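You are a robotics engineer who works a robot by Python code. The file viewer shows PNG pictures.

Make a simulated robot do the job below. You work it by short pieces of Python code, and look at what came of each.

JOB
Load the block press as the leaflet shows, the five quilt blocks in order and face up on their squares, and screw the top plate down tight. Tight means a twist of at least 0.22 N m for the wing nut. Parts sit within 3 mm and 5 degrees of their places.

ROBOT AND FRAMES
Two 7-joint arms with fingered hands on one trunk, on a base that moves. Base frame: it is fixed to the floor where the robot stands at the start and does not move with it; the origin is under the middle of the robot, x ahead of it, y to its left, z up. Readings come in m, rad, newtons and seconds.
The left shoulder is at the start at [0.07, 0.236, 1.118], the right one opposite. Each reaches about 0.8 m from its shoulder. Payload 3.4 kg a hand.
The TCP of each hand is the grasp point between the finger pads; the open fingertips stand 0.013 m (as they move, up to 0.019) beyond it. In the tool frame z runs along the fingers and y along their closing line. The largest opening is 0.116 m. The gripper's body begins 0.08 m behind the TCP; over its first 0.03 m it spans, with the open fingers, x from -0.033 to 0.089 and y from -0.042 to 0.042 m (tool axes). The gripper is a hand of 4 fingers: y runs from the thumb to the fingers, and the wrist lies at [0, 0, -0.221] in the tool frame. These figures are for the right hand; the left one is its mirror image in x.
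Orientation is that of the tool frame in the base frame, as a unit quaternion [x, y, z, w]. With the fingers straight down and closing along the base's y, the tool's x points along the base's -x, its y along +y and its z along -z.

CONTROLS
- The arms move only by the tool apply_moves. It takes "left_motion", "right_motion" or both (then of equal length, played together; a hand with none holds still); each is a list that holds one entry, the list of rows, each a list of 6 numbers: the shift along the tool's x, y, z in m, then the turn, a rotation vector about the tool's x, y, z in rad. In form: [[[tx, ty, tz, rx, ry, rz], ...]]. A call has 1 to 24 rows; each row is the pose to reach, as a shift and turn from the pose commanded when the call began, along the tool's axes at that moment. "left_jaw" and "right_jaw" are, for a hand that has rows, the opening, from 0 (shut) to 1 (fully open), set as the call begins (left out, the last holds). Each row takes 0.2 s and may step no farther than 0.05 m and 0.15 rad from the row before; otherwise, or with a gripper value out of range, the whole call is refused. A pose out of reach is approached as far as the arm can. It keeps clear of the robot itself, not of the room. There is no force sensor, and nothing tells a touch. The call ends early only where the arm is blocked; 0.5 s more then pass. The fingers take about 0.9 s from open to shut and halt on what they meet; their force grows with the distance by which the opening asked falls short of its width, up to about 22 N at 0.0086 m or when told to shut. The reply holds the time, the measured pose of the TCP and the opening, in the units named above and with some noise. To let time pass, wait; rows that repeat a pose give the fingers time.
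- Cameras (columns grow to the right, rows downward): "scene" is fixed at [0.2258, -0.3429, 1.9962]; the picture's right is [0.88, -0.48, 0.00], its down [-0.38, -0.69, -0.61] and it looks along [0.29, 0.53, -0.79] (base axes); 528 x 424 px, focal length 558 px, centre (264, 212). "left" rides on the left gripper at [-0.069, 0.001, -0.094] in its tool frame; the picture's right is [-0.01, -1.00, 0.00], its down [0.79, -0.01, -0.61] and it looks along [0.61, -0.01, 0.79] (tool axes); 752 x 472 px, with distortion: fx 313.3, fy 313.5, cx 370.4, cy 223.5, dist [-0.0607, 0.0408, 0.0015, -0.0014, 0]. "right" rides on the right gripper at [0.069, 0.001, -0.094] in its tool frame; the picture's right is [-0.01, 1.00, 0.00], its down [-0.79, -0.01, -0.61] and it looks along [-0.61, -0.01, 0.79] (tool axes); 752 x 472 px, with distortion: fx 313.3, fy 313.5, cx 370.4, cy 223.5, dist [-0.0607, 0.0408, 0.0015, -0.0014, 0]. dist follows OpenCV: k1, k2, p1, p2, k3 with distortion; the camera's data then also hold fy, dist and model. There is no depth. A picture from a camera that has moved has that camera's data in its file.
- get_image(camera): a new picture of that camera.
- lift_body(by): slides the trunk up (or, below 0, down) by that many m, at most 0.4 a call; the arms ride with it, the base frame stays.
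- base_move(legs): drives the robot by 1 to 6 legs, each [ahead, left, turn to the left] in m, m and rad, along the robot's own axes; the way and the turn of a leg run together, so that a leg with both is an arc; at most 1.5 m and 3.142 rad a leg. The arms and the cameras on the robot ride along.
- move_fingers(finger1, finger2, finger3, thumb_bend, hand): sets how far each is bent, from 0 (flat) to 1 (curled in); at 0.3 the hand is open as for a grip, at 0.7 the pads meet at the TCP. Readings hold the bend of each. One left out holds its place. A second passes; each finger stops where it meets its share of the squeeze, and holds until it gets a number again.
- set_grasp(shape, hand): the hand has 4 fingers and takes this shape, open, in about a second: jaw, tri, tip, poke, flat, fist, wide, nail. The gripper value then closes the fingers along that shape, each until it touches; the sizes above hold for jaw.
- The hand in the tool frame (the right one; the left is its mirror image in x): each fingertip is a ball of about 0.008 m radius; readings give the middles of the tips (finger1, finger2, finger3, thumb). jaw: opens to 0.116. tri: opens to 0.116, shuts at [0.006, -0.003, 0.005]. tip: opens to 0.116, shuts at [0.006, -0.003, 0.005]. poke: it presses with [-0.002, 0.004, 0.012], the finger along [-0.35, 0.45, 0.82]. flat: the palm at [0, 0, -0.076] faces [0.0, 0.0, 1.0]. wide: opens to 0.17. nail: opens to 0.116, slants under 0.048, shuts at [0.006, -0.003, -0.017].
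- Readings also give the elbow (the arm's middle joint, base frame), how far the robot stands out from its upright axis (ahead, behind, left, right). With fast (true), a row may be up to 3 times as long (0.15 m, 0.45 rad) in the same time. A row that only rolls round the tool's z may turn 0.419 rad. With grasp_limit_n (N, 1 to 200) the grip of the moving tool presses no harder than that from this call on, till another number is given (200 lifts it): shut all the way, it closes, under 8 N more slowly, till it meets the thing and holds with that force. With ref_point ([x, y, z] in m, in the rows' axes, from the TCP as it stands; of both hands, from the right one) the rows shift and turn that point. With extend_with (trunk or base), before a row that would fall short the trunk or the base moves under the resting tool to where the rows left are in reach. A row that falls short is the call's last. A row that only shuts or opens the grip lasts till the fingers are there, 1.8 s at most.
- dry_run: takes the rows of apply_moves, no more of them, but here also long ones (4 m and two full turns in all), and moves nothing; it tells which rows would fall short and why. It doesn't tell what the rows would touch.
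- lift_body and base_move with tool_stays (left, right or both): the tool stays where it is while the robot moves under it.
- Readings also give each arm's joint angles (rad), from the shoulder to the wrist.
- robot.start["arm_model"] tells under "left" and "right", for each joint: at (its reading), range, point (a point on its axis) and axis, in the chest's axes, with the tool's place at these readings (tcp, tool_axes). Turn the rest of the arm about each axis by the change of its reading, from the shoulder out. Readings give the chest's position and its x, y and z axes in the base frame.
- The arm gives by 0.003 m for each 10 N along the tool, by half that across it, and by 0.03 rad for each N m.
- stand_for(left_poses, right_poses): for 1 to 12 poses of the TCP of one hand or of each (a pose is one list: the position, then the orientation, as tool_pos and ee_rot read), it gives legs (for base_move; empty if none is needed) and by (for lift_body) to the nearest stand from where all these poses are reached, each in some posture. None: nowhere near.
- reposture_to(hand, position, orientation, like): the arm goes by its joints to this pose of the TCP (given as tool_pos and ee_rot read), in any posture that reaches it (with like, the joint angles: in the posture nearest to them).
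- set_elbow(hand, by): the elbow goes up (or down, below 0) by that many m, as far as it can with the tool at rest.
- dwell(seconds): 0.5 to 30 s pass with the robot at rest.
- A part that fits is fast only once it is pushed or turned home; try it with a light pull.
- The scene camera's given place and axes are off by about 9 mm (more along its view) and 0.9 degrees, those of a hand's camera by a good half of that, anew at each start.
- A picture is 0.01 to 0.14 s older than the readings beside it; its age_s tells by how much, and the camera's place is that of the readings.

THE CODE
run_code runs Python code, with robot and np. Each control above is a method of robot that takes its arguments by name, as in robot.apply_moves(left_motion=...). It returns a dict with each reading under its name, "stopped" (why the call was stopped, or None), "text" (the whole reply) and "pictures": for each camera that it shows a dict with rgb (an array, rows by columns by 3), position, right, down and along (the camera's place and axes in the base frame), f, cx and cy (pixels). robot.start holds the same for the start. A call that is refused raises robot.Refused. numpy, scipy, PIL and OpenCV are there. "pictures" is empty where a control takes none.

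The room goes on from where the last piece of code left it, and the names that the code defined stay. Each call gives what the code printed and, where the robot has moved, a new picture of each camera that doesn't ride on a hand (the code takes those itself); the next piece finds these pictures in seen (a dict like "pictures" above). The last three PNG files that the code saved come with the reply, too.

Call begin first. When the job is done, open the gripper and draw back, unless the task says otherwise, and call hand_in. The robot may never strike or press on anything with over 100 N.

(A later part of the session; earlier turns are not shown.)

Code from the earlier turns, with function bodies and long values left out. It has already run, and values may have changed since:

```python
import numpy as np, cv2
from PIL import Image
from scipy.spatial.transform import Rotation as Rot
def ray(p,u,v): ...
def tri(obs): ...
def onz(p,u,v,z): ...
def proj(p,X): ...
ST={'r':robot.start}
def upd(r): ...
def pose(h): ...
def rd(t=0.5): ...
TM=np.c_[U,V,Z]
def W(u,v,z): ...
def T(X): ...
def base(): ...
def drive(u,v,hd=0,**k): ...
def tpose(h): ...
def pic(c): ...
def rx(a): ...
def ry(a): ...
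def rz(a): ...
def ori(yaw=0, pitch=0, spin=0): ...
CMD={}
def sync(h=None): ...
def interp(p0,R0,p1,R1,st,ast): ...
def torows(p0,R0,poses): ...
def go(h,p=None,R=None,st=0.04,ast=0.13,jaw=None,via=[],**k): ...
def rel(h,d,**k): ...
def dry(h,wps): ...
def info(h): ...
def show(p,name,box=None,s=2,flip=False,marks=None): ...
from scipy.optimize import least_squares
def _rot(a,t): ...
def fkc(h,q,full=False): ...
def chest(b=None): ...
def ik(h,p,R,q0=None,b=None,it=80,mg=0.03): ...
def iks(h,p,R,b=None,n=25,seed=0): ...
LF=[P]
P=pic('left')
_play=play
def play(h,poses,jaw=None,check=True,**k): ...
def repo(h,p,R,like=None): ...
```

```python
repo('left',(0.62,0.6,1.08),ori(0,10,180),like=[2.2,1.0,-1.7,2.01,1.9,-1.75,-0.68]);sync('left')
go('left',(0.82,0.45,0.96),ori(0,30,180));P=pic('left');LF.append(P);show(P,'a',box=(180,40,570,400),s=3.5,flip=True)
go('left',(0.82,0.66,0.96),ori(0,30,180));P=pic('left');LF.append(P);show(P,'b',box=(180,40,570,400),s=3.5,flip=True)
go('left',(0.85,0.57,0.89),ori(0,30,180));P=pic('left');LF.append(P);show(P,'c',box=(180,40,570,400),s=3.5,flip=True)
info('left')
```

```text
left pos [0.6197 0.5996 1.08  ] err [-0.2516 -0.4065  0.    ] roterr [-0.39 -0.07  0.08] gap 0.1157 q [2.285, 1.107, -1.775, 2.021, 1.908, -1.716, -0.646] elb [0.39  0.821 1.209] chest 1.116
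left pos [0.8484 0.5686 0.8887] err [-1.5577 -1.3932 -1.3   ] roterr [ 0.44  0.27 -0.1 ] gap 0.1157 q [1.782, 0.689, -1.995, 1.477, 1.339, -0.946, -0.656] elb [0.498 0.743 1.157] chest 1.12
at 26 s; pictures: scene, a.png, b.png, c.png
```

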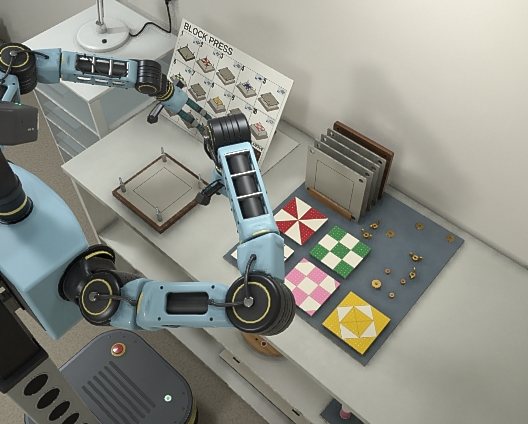

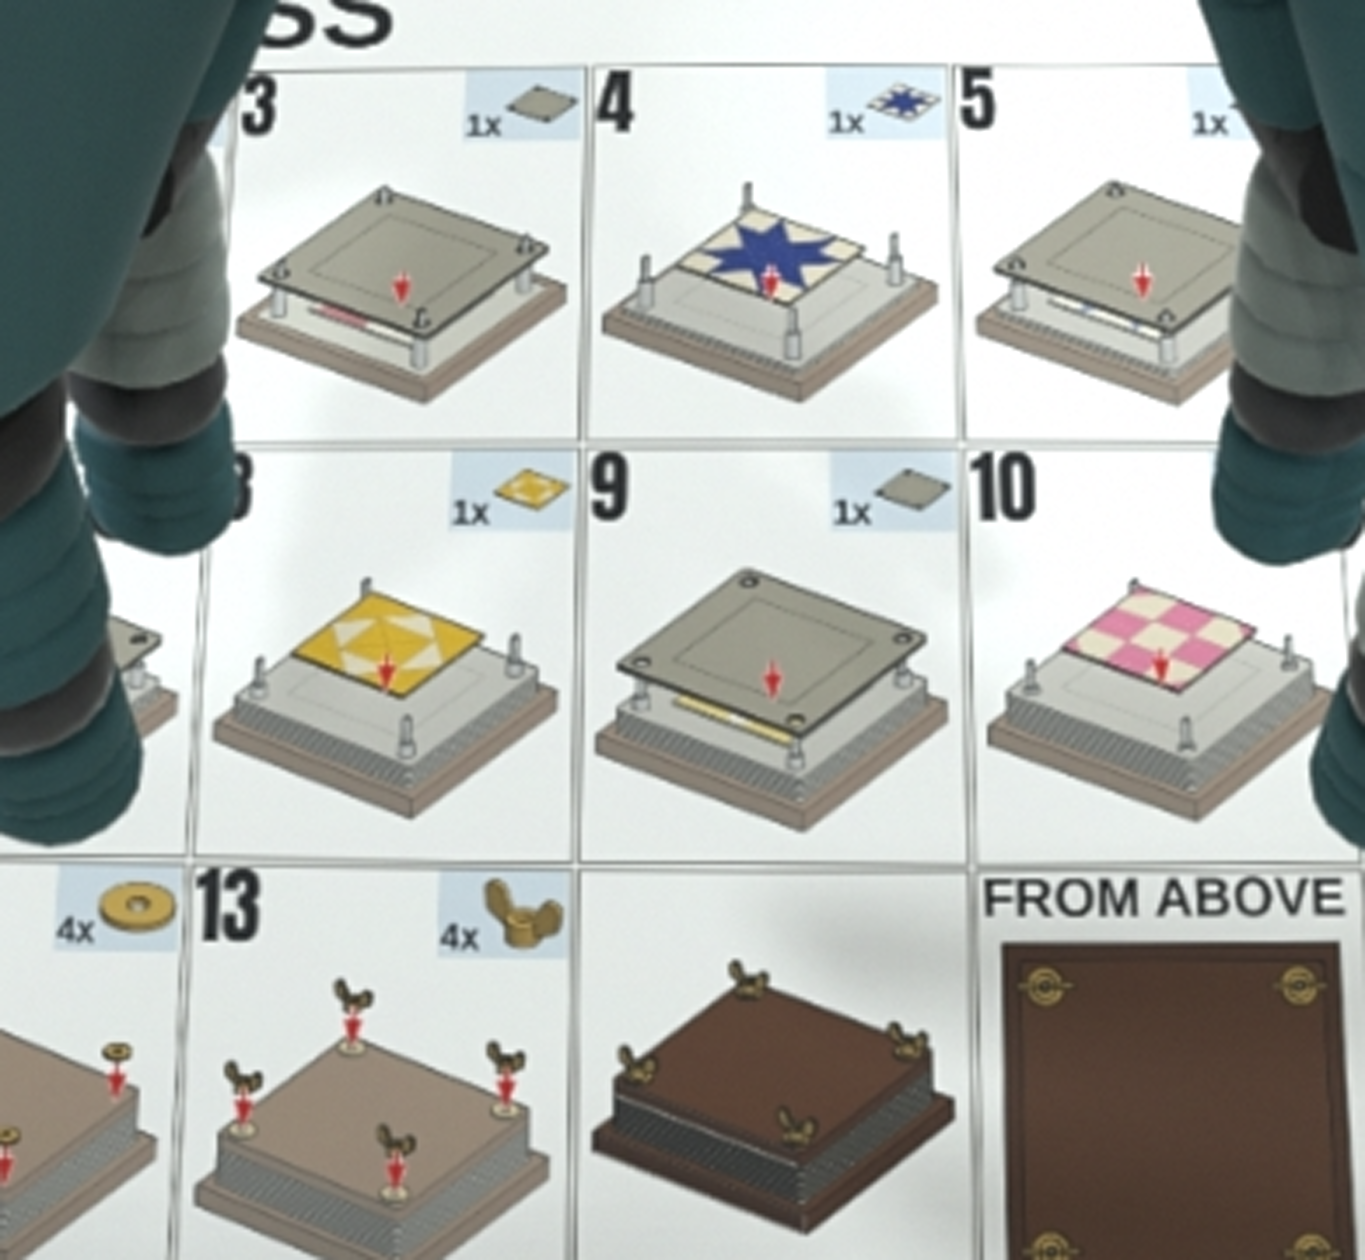

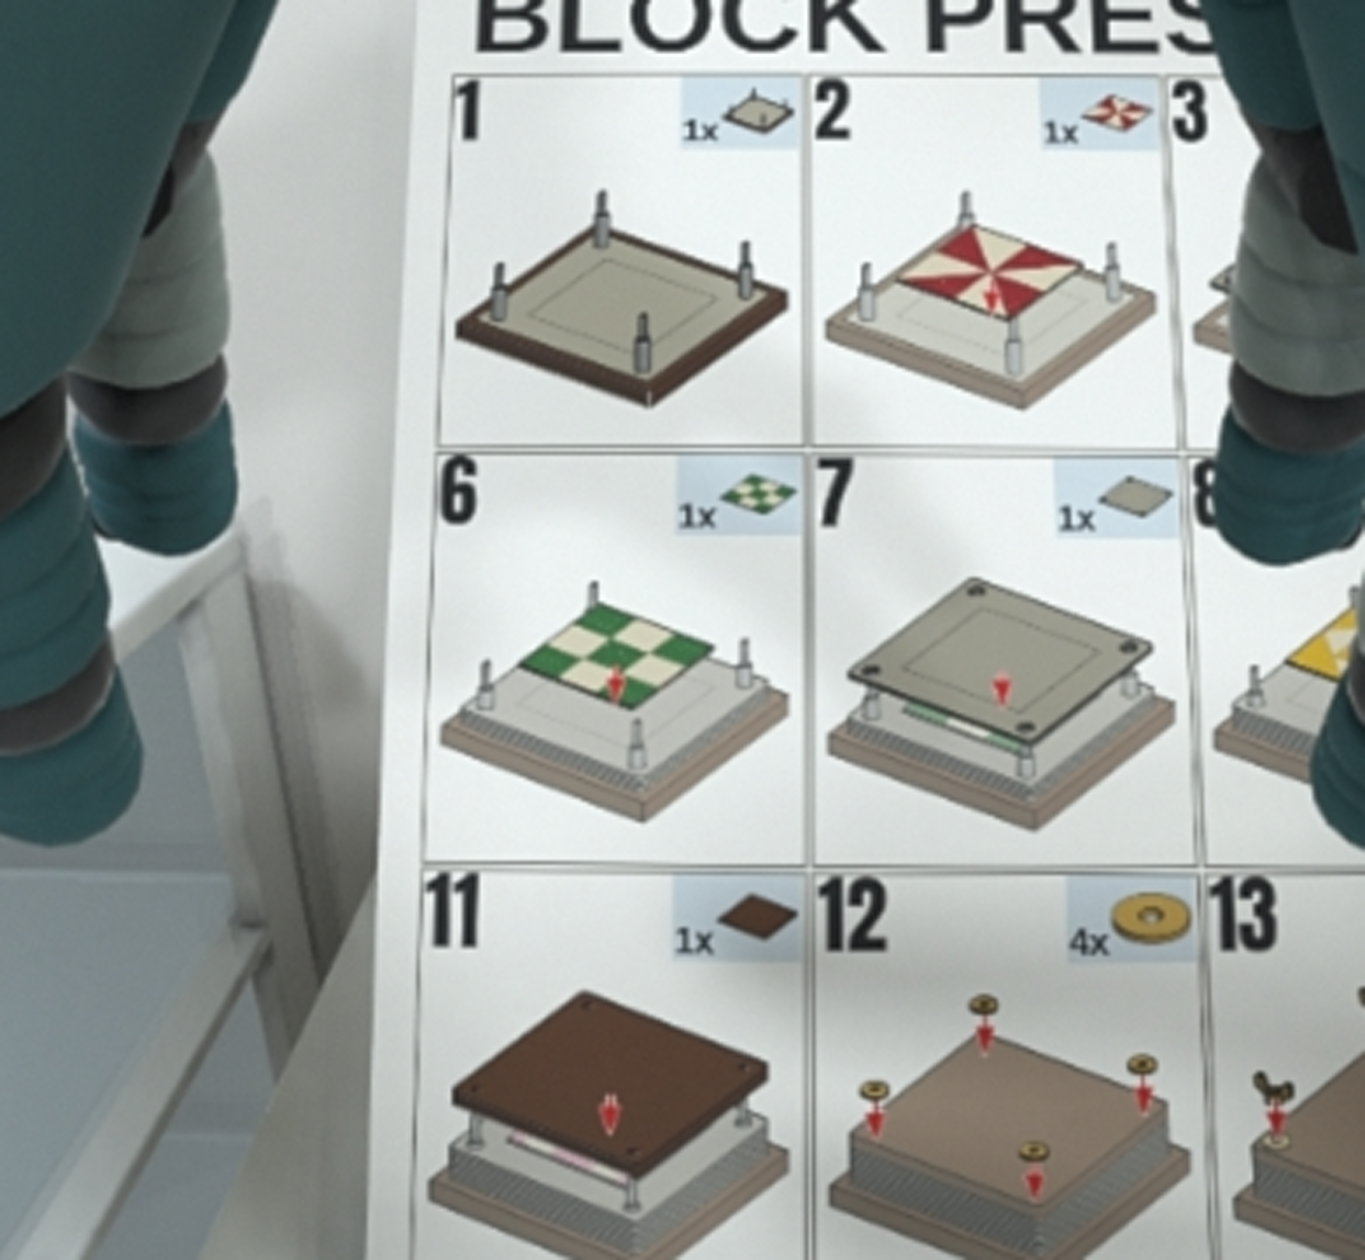

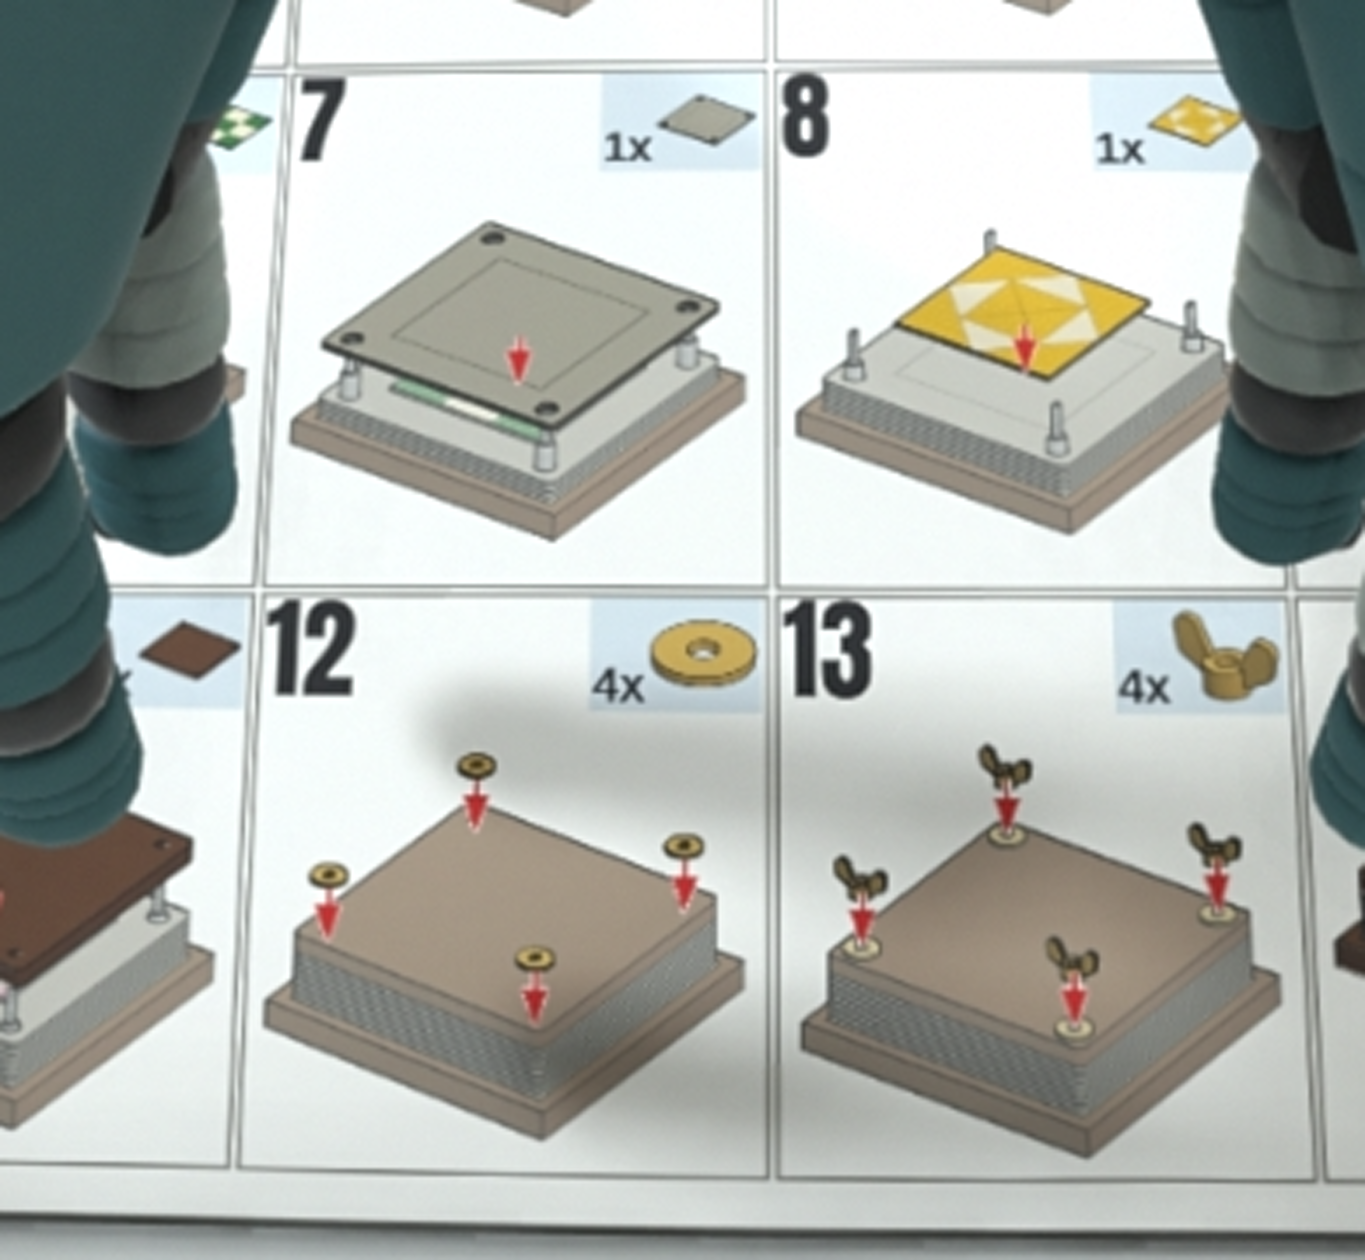

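```python
CAMP={'left':np.array([-0.069,0.001,-0.094]),'right':np.array([0.069,0.001,-0.094])}
def viewpose(h,target,dist,R):
    al=np.array([0.61 if h=='left' else -0.61,0,0.79]);al/=np.linalg.norm(al)
    return np.array(target)-R@al*dist-R@CAMP[h],R
PL=[]
def snap(h,lst=None,wait=True):
    if wait: rd()
    p=pic(h)
    if lst is not None: lst.append(p)
    return p
go('left',(0.75,0.55,0.96),ori(0,10,180))
ctr=np.array([0.689,0.505,0.76])
for i,R in enumerate([ori(0,0,180),ori(0,-25,180),ori(-45,-5,180)]):
    p,R=viewpose('left',ctr,0.30,R);print(p)
    go('left',p,R);P=snap('left',PL);show(P,'abc'[i],flip=True);info('left')
```

```text
[0.5747 0.506  0.9035]
left pos [0.5755 0.5041 0.9004] err [ 0.856  -1.9363 -3.0516] roterr [ 0.49  0.15 -0.08] gap 0.1157 q [1.983, 0.855, -1.979, 2.201, 1.735, -1.353, -0.293] elb [0.458 0.778 1.186] chest 1.117
[0.646  0.506  0.9383]
left pos [0.6448 0.5082 0.9375] err [-1.1847  2.2125 -0.8371] roterr [ 0.3   0.28 -0.24] gap 0.1157 q [1.847, 0.553, -1.909, 1.44, 2.147, -1.721, -0.742] elb [0.514 0.711 1.18 ] chest 1.121
[0.618  0.5774 0.9129]
left pos [0.618  0.5787 0.913 ] err [0.0092 1.3151 0.1281] roterr [ 0.2   0.2  -0.09] gap 0.1157 q [1.915, 0.979, -1.913, 2.012, 1.737, -1.531, -1.363] elb [0.439 0.801 1.17 ] chest 1.12
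at 34 s; pictures: scene, a.png, b.png, c.png
```

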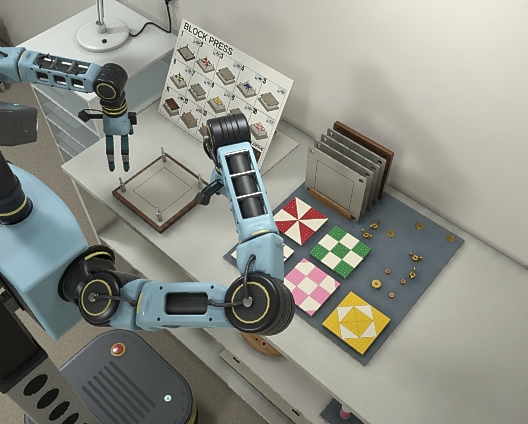

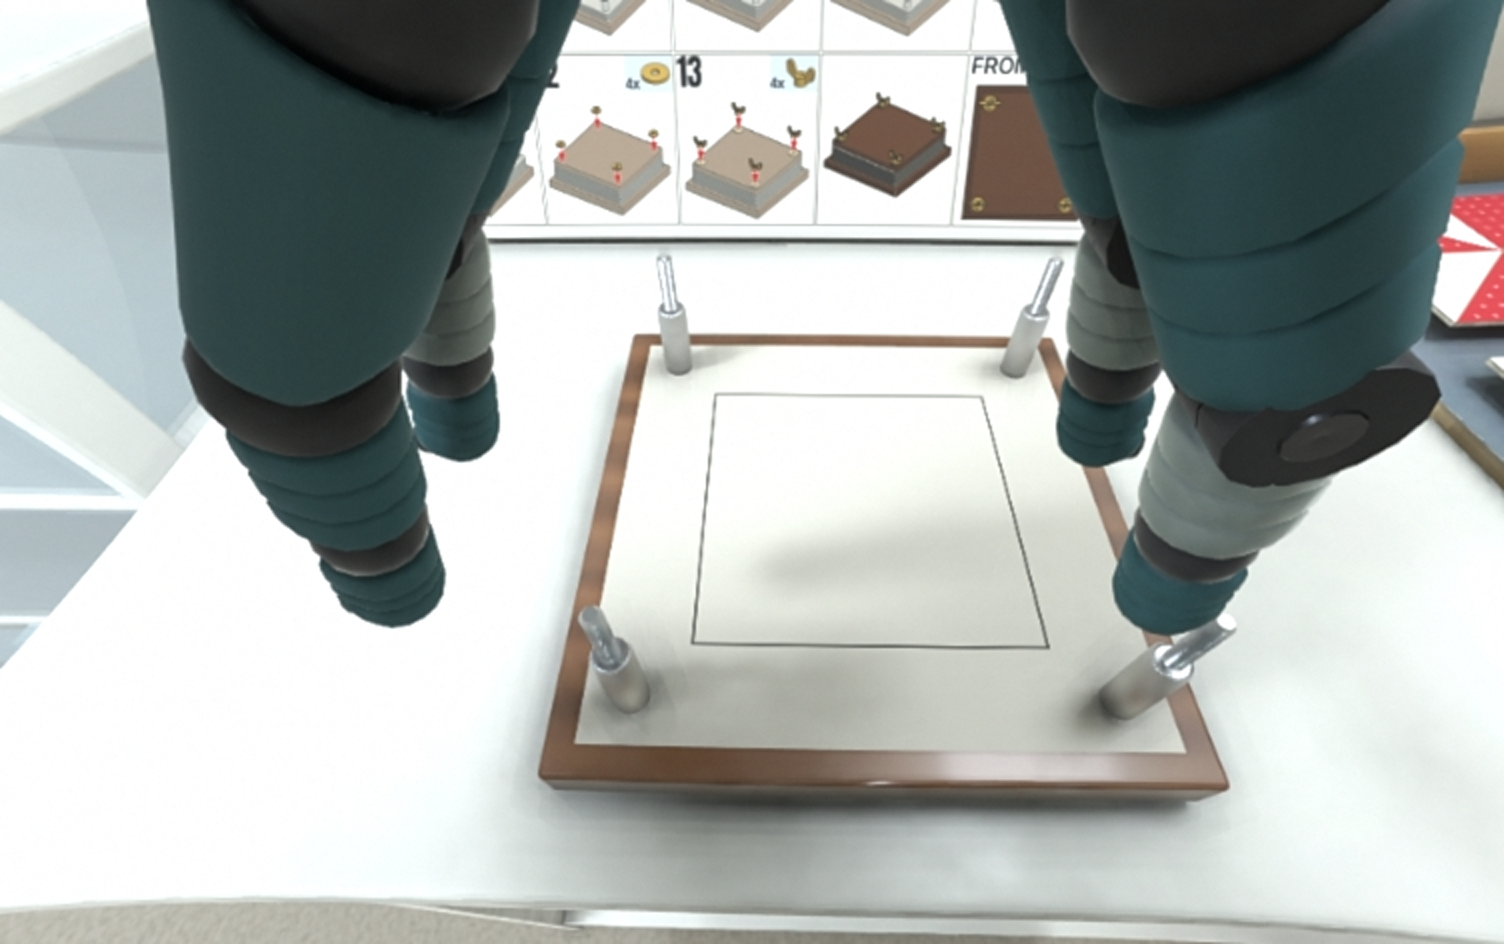

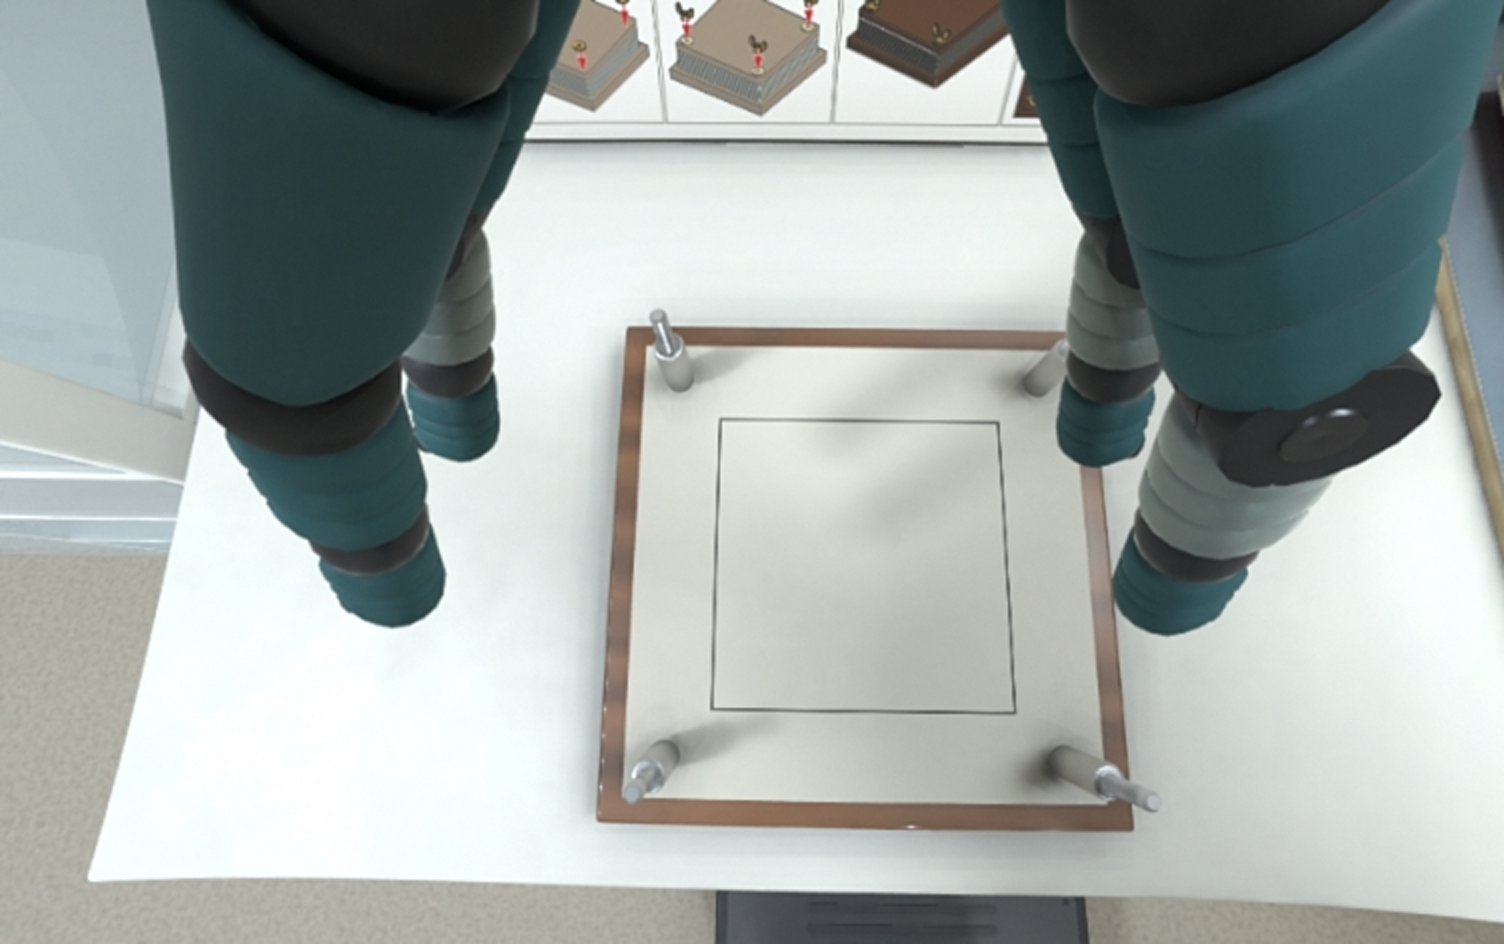

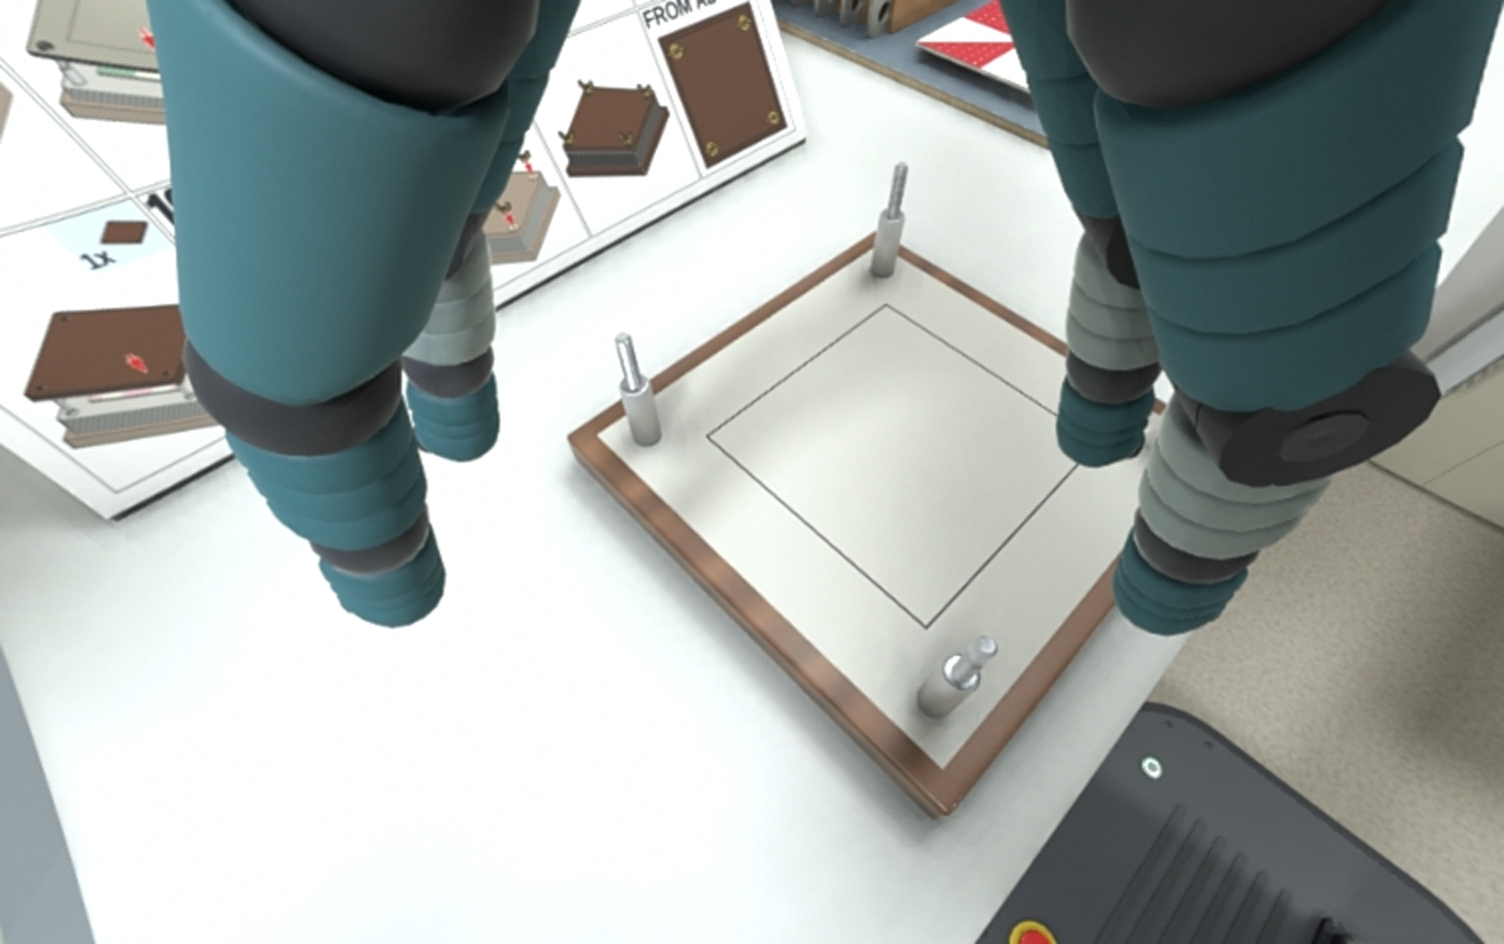

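```python
def uf(X,Y,s=2,box=(0,0,752,472)):
    # flipped display -> raw pixel
    return box[2]-(X+.5)/s-.5, box[3]-(Y+.5)/s-.5
def un(X,Y,s=2,box=(0,0,752,472)): return box[0]+(X+.5)/s-.5, box[1]+(Y+.5)/s-.5
pts={'sq bl':[(716,394),(721,419),(707,436)],'sq br':[(982,397),(998,422),(886,305)],'sq fl':[(693,642),(711,709),(926,627)],'sq fr':[(1048,647),(1015,713)],
'wood bl':[(635,336),(627,327),(569,437)],'wood fl':[(539,772),(597,820),(949,814)],'wood fr':[(1228,786),(1133,830)],
'pap bl':[(650,345),(646,346),(598,434)],'pap fl':[(575,742),(624,798),(944,768)],
'top bl':[(664,259),(658,316),(623,338)],'top br':[(1055,260),None,(902,166)],'top fl':[(590,614),(632,794),(986,645)],'top fr':[(1227,624),(1151,802)],
'sh bl':[(672,311),(669,346),(635,386)],'sh fl':[(610,655),(648,776),(961,672)],'leaf':[None,None,(804,143)]}
for k,v in pts.items():
    o=[(PL[i],*uf(*x)) for i,x in enumerate(v) if x]
    if len(o)>1:print(k,tri(o))
```

```text
sq bl (array([0.7064, 0.5263, 0.8041]), [0.0007, 0.0029, 0.0024])
sq br (array([0.7051, 0.411 , 0.8039]), [0.0013, 0.0037, 0.0027])
sq fl (array([0.5911, 0.5279, 0.8036]), [0.001, 0.0034, 0.0028])
sq fr (array([0.5916, 0.4109, 0.7985]), [0.0019, 0.0019])
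wood bl (array([0.7484, 0.5677, 0.8027]), [0.0007, 0.0032, 0.0026])
wood fl (array([0.55  , 0.57  , 0.8029]), [0.0007, 0.0038, 0.0033])
wood fr (array([0.5486, 0.3687, 0.797 ]), [0.002, 0.002])
pap bl (array([0.7385, 0.5587, 0.8053]), [0.0006, 0.0029, 0.0023])
pap fl (array([0.5586, 0.5605, 0.8035]), [0.0005, 0.0031, 0.0028])
top bl (array([0.7239, 0.5437, 0.8592]), [0.0007, 0.0026, 0.0021])
top br (array([0.718 , 0.395 , 0.8619]), [0.0002, 0.0002])
top fl (array([0.5736, 0.5459, 0.8587]), [0.0007, 0.0033, 0.0029])
top fr (array([0.5729, 0.393 , 0.8546]), [0.0026, 0.0026])
sh bl (array([0.7245, 0.5437, 0.8345]), [0.0007, 0.003, 0.0024])
sh fl (array([0.5734, 0.5458, 0.8348]), [0.0007, 0.0033, 0.0028])
at 34 s; pictures: none, as the robot has not moved
```

```python
ctr=np.array([0.648,0.468,0.803])
cands=[(ori(-45,-20,180),.27),(ori(-90,0,180),.28),(ori(-90,-25,180),.25),(ori(-135,-10,180),.27),(ori(-170,-30,180),.27),(ori(-90,-37,180),.36),(ori(0,-30,180),.25),(ori(40,-10,180),.27),(ori(80,-5,180),.28),(ori(0,0,180),.27)]
for R,d in cands:
    p,R=viewpose('left',ctr,d,R)
    try:
        sync('left');go('left',p,R);P=snap('left',PL);print('ok',p)
    except RuntimeError as e: print('skip',p)
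info('left')
def sheet(ps,name,n=3,flip=True):
    ims=[p['rgb'][::-1,::-1] if flip else p['rgb'] for p in ps]
    while len(ims)%n: ims.append(np.zeros_like(ims[0]))
    Image.fromarray(np.vstack([np.hstack(ims[i:i+n]) for i in range(0,len(ims),n)])).save(name+'.png')
sheet(PL[3:],'a')
```

```text
ok [0.6139 0.5036 0.9483]
ok [0.649  0.5701 0.9306]
ok [0.649  0.5    0.9326]
ok [0.7009 0.5195 0.9376]
ok [0.6711 0.4711 0.9547]
ok [0.649  0.4737 1.0464]
ok [0.6274 0.469  0.9349]
ok [0.5908 0.4213 0.9376]
ok [0.6313 0.3789 0.939 ]
ok [0.552  0.469  0.9227]
left pos [0.5508 0.4683 0.9226] err [-1.2146 -0.7352 -0.1064] roterr [-0.13 -0.09 -0.08] gap 0.1157 q [2.264, 0.668, -2.152, 2.248, 1.936, -1.171, -0.222] elb [0.46  0.741 1.252] chest 1.119
at 61 s; pictures: scene
```

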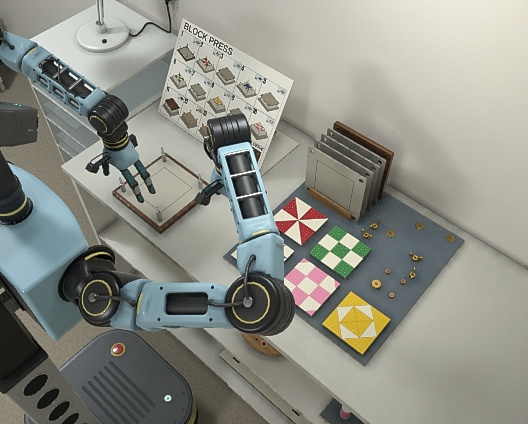

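View /workdir/runs/start0/a.png

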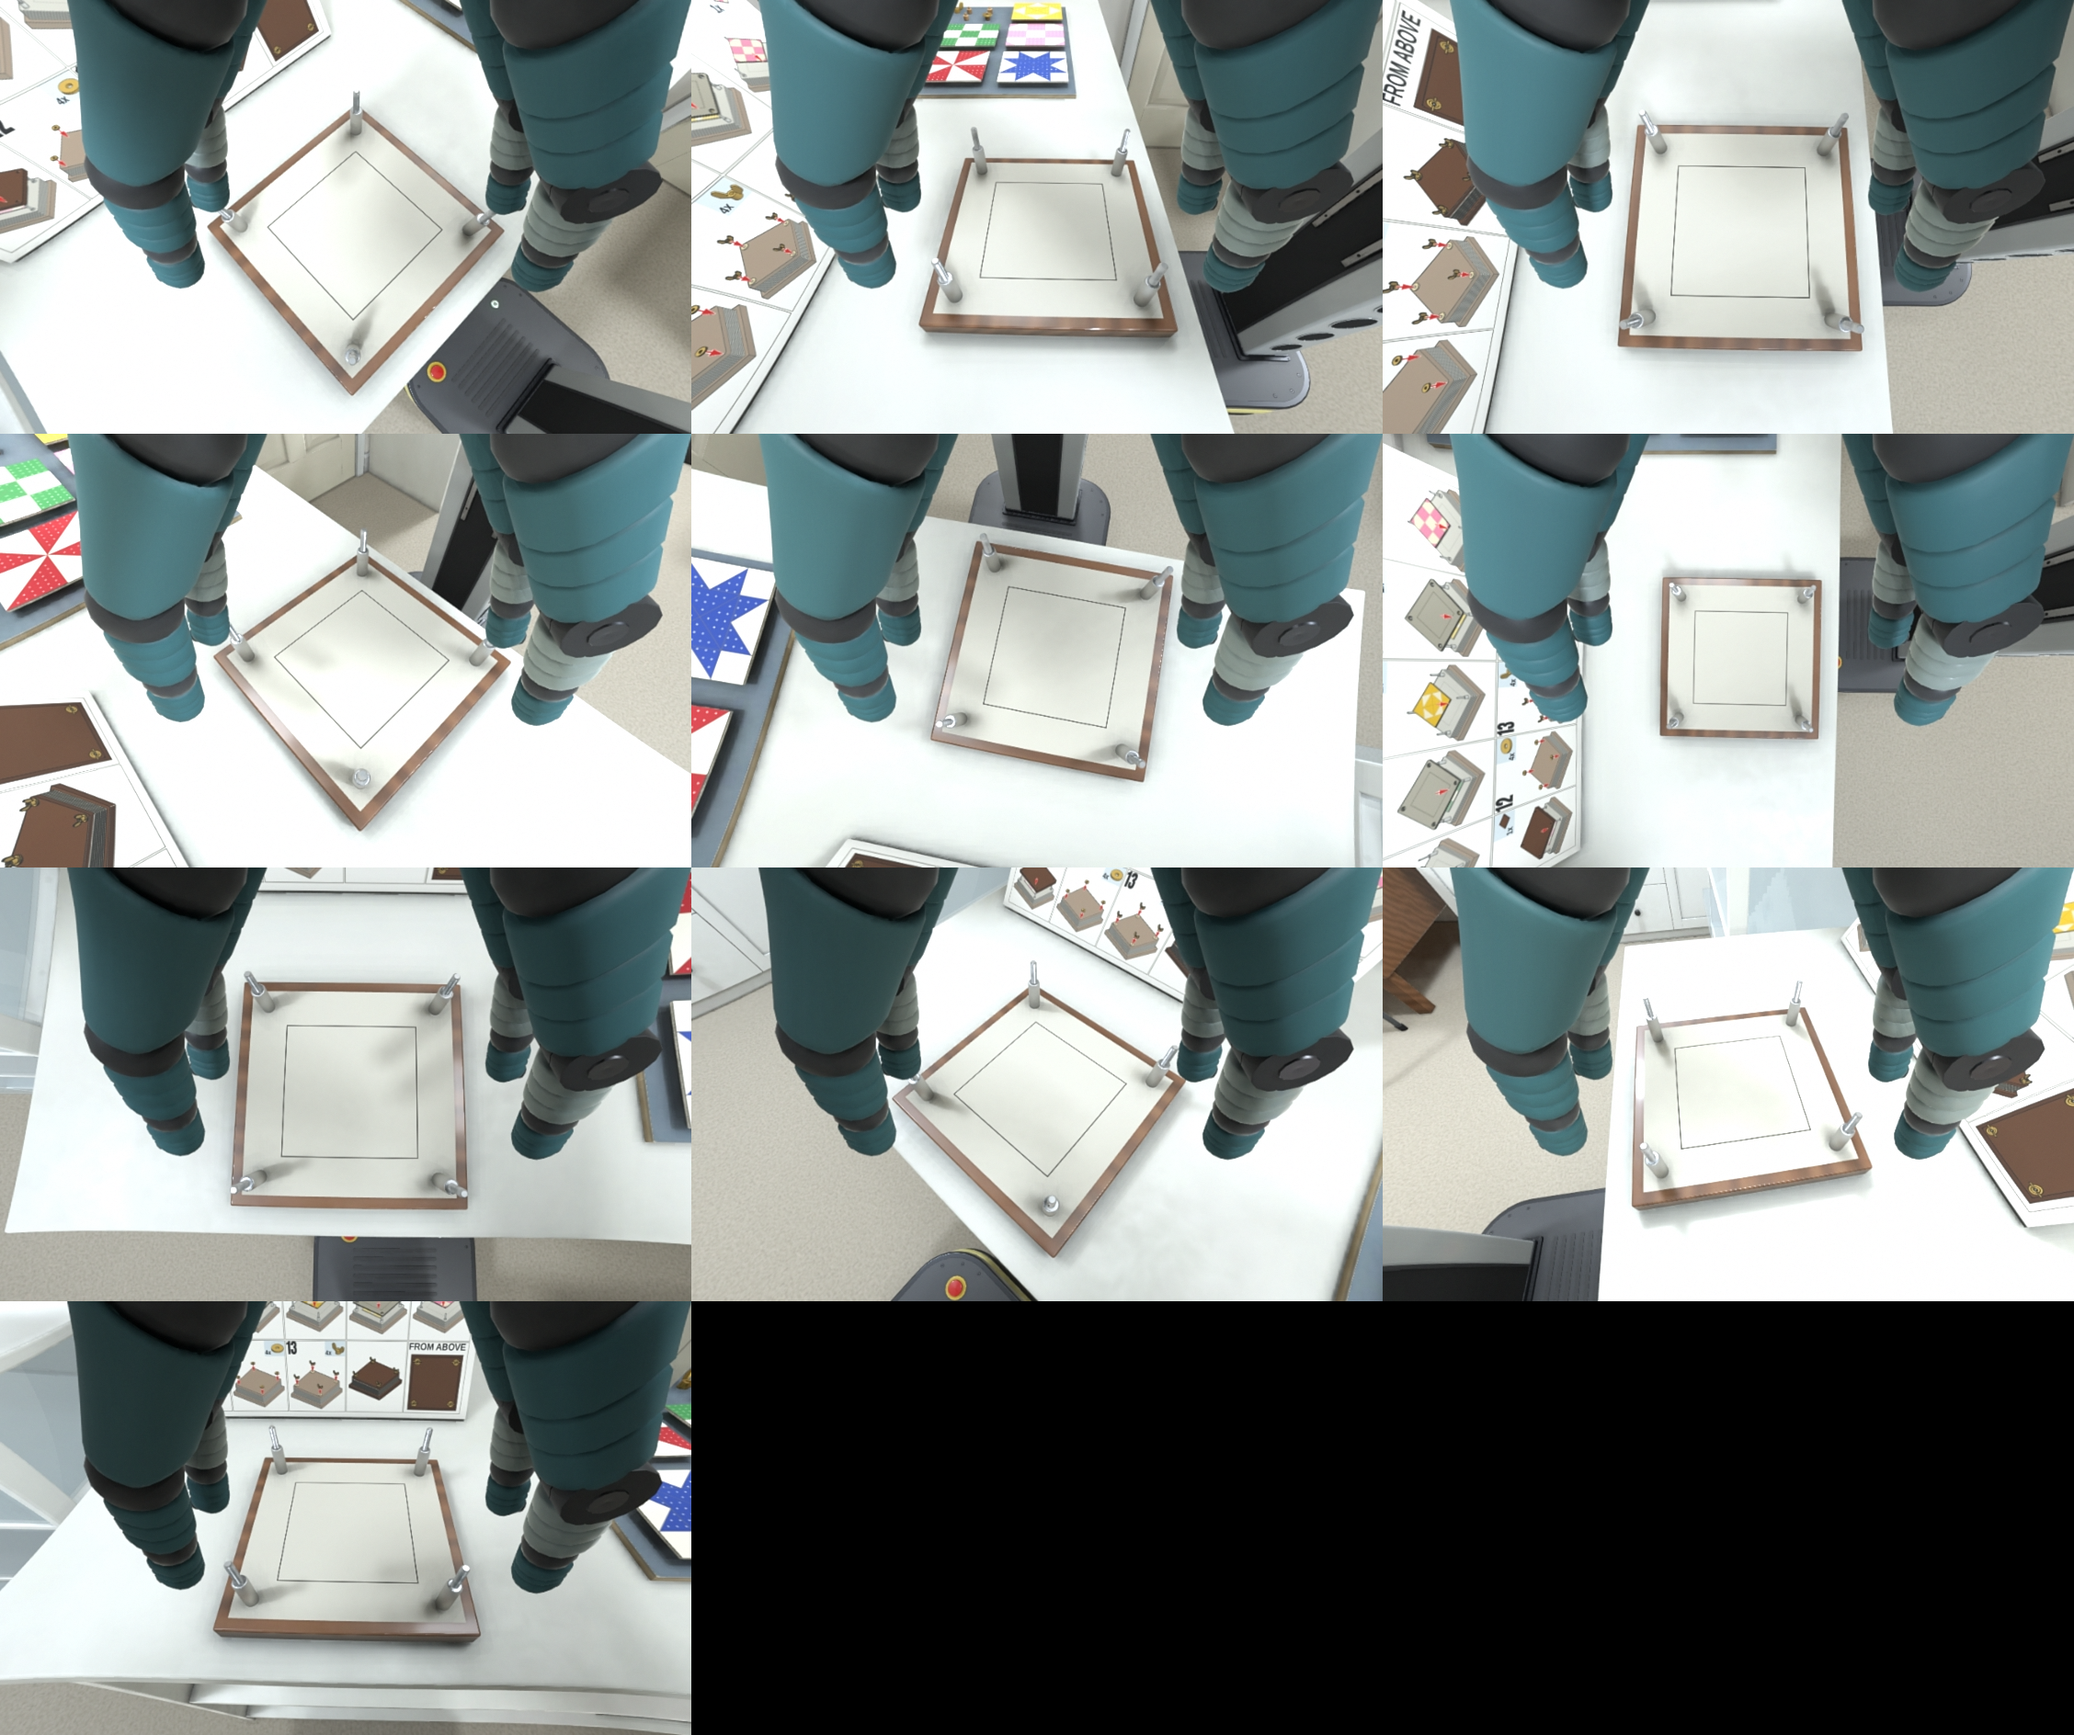

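```python
from scipy.ndimage import map_coordinates, gaussian_filter
CAL={'left':np.zeros(6),'right':np.zeros(6),'scene':np.zeros(6)}
def cc(p,c=None):
    # corrected camera
    if p.get('done'): return p
    c=CAL[p['cam']] if c is None else c
    C=np.c_[p['right'],p['down'],p['along']];u_,_,vt=np.linalg.svd(C);C=u_@vt
    q=dict(p);q['position']=p['position']+C@c[:3];C2=C@Rot.from_rotvec(c[3:6]).as_matrix()
    q['right'],q['down'],q['along']=C2.T;q['done']=True;return q
def gray(p,ch=None):
    im=p['rgb'].astype(float);return im.mean(2) if ch is None else im@np.array(ch,float)
def edgepts(p,A,B,kind,w=6,n=20,g=None,lo=.1,hi=.9,minc=8):
    g=gray(p) if g is None else g
    ts=np.linspace(lo,hi,n);X=A+np.outer(ts,B-A);uv=proj(p,X);d=proj(p,X+1e-3*(B-A))-uv;d/=np.linalg.norm(d,axis=1)[:,None]
    nr=np.c_[-d[:,1],d[:,0]];s=np.arange(-w-2,w+2.01,.25);out=[]
    for q,m,dd in zip(uv,nr,d):
        if not(w+3<q[0]<g.shape[1]-w-3 and w+3<q[1]<g.shape[0]-w-3): continue
        pr=np.mean([map_coordinates(g,[q[1]+s*m[1]+k*dd[1],q[0]+s*m[0]+k*dd[0]],order=1) for k in(-1,0,1)],0)
        pr=gaussian_filter(pr,2)
        if kind=='dark': f=np.minimum(np.roll(pr,8),np.roll(pr,-8))-pr; f2=-pr+.5*(np.roll(pr,8)+np.roll(pr,-8))
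        else:
            f=(np.roll(pr,-4)-np.roll(pr,4));f=np.abs(f) if kind=='edge' else f*kind;f2=f
        f[:9]=0;f[-9:]=0;i=int(np.argmax(f))
        if f[i]<minc: continue
        i=i-2+int(np.argmax(f2[i-2:i+3]))
        den=f2[i-1]-2*f2[i]+f2[i+1];o=0.5*(f2[i-1]-f2[i+1])/den if den<0 else 0
        out.append(q+m*(s[i]+.25*np.clip(o,-1,1)))
    return np.array(out).reshape(-1,2)
def und(p,uv):
    if len(uv)==0: return np.zeros((0,3))
    if 'dist' in p:
        K=np.array([[p['f'],0,p['cx']],[0,p['fy'],p['cy']],[0,0,1]]);x=cv2.undistortPoints(np.array(uv,float).reshape(-1,1,2),K,np.array(p['dist'],float)).reshape(-1,2)
    else: x=(np.array(uv)-[p['cx'],p['cy']])/p['f']
    return np.c_[x,np.ones(len(x))]
def lineres(p,xn,A,B):
    C=np.c_[p['right'],p['down'],p['along']];n=C.T@np.cross(A-p['position'],B-p['position']);return p['f']*(xn@n)/np.hypot(n[0],n[1])
def sq(x,a):
    c=np.array(x[:3]);R=rz(x[3]);return [c+R@np.array([i*a/2,j*a/2,0]) for i,j in[(1,1),(-1,1),(-1,-1),(1,-1)]]
def calib(ps,h,x0,ws=(14,6,3),fixpress=False):
    x=np.array(x0,float);c=CAL[h].copy()
    for w in ws:
        obs=[]
        for p in ps:
            q=cc(p,c);L=[]
            for j,(a,kind) in enumerate([(x[4],'dark'),(x[5],'edge')]):
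                if j==1 and w>3: continue
                K=sq(x,a)
                for i in range(4): L.append((j,i,und(p,edgepts(q,K[i],K[(i+1)%4],kind,w=w,lo=.1 if j==0 else .25,hi=.9 if j==0 else .75,n=20 if j==0 else 10))))
            obs.append(L)
        def f(z):
            r=[];xx=x if fixpress else z[6:];KK=[sq(xx,xx[4]),sq(xx,xx[5])]
            for p,L in zip(ps,obs):
                q=cc(p,z[:6])
                r.append(np.concatenate([lineres(q,xn,KK[j][i],KK[j][(i+1)%4])*(1 if j==0 else .5) for j,i,xn in L]))
            f.per=[float(np.median(np.abs(a)).round(2)) for a in r]
            return np.concatenate(r+[z[:3]/.005,z[3:6]/.01])
        s=least_squares(f,np.r_[c,x],loss='soft_l1',f_scale=.7,x_scale=np.r_[[.001]*3,[.003]*3,[.001]*3,.3,.001,.001]);c=s.x[:6];x=x if fixpress else s.x[6:];f(s.x)
        print(w,c[:3]*1000,np.degrees(c[3:]),x,f.per)
    return c,x
CAL['left'],PRESS=calib(PL,'left',[0.648,0.469,0.803,0.3,0.116,0.18],ws=(14,8,5,3,3))
```

```text
14 [ 1.8009 -4.5452  3.9054] [0.2363 0.2828 0.5126] [ 0.6455  0.4736  0.7976 -1.0748  0.1157  0.18  ] [1.08, 1.23, 0.18, 0.82, 0.76, 0.64, 0.17, 0.17, 0.33, 0.86, 0.53, 0.53, 0.12]
8 [ 1.69   -4.5238  3.8498] [0.2384 0.3047 0.5163] [ 0.6455  0.4736  0.7976 -1.0768  0.1157  0.18  ] [1.08, 1.23, 0.18, 0.81, 0.9, 0.65, 0.19, 0.15, 0.32, 0.86, 0.52, 0.55, 0.12]
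5 [ 1.6899 -4.5237  3.8499] [0.2384 0.3047 0.5163] [ 0.6455  0.4736  0.7976 -1.0767  0.1157  0.18  ] [1.08, 1.23, 0.18, 0.81, 0.9, 0.65, 0.19, 0.15, 0.32, 0.86, 0.52, 0.55, 0.12]
3 [ 1.9702 -4.3555  3.4959] [0.2709 0.2434 0.4817] [ 0.6455  0.4736  0.7976 -1.0473  0.1158  0.1814] [0.86, 0.84, 0.2, 0.74, 0.61, 0.56, 0.15, 0.15, 0.25, 0.76, 0.33, 0.35, 0.09]
3 [ 1.9501 -4.342   3.5294] [0.274  0.2472 0.4794] [ 0.6455  0.4736  0.7976 -1.0481  0.1158  0.1814] [0.88, 0.83, 0.2, 0.74, 0.61, 0.56, 0.15, 0.15, 0.25, 0.77, 0.33, 0.35, 0.09]
at 61 s; pictures: none, as the robot has not moved
```

```python
def fitsq(ps,x0,a,kind='dark',free=(0,1,3),ws=(6,3,3),ch=None,n=20,lo=.1,hi=.9,verbose=False,minc=8):
    x=np.array(list(x0[:4])+[a],float);free=list(free);qs=[cc(p) for p in ps];gs=[gray(p,ch) for p in ps]
    for w in ws:
        K=sq(x,x[4]);obs=[[und(q,edgepts(q,K[i],K[(i+1)%4],kind,w=w,g=g,n=n,lo=lo,hi=hi,minc=minc)) for i in range(4)] for q,g in zip(qs,gs)]
        def f(z):
            y=x.copy();y[free]=z;K=sq(y,y[4]);return np.concatenate([lineres(q,o[i],K[i],K[(i+1)%4]) for q,o in zip(qs,obs) for i in range(4)])
        s=least_squares(f,x[free],loss='cauchy',f_scale=.6,x_scale=np.array([.001,.001,.001,.3,.001])[free]);x[free]=s.x
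    return x,round(float(np.median(np.abs(s.fun))),2),len(s.fun)
for p in PL:
    x,e,n=fitsq([p],PRESS,PRESS[4],free=(0,1,2,3));print(((x[:3]-PRESS[:3])*1000).round(2),round(x[3]-PRESS[3],2),e,p['tool'][0], (p['tool'][1].T@(p['position']-p['tool'][0])*1000).round(2))
A=[]
for i in range(8):
    p=snap('left');x,e,n=fitsq([p],PRESS,PRESS[4],free=(0,1,2,3));A.append(np.r_[p['tool'][0],p['position'],x[:3]])
print((np.array(A)-np.mean(A,0))*1000)
```

```text
[-0.1  -1.85 -0.36] 0.09 0.07 [0.5755 0.5041 0.9004] [-69.89   1.18 -94.04]
[ 0.55  1.3  -0.56] 0.02 0.06 [0.6448 0.5082 0.9375] [-67.29  -0.26 -93.41]
[ 0.22 -1.35 -0.62] 0.05 0.18 [0.618  0.5787 0.913 ] [-69.37   1.72 -93.31]
[-0.52  0.66 -0.99] -0.02 0.06 [0.6154 0.5034 0.9489] [-69.12   1.47 -91.65]
[ 1.03  0.19 -0.43] -0.02 0.06 [0.6482 0.5733 0.9292] [-69.24   0.48 -93.98]
[ 0.36 -0.87 -0.52] -0.06 0.06 [0.6484 0.4975 0.9334] [-68.99  -0.05 -93.45]
[-0.08 -0.16  0.23] 0.17 0.09 [0.6999 0.5196 0.9366] [-68.24   0.97 -94.76]
[-0.05  0.2   0.51] -0.05 0.06 [0.6708 0.4688 0.9556] [-68.74   0.74 -94.88]
[-0.67  0.12 -0.72] -0.02 0.05 [0.6495 0.4753 1.0454] [-68.12   1.73 -92.54]
[-1.12 -0.4   0.83] 0.04 0.04 [0.6266 0.4694 0.9342] [-70.29   0.19 -93.97]
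[-0.38  0.65  0.6 ] -0.0 0.13 [0.5919 0.4216 0.9384] [-69.39  -0.66 -93.9 ]
[ 0.86 -0.32  0.3 ] 0.02 0.07 [0.6316 0.3786 0.9388] [-69.4   -0.49 -94.06]
[ 0.03 -0.    0.09] 0.03 0.07 [0.5508 0.4683 0.9226] [-69.7    0.43 -94.81]
[[-0.      0.      0.      0.      0.     -0.      0.0123  0.0102  0.0063]
 [-0.      0.      0.      0.      0.     -0.     -0.0005  0.0037  0.0001]
 [-0.      0.      0.      0.      0.     -0.      0.0046 -0.0038  0.0059]
 [-0.      0.      0.      0.      0.     -0.     -0.0016 -0.0101  0.0031]
 [-0.      0.      0.      0.      0.     -0.      0.0038 -0.0019  0.0038]
 [-0.      0.      0.      0.      0.     -0.     -0.005  -0.0055 -0.0046]
 [-0.      0.      0.      0.      0.     -0.     -0.0058  0.0018 -0.0084]
 [-0.      0.      0.      0.      0.     -0.     -0.0078  0.0056 -0.0063]]
at 65 s; pictures: scene
```

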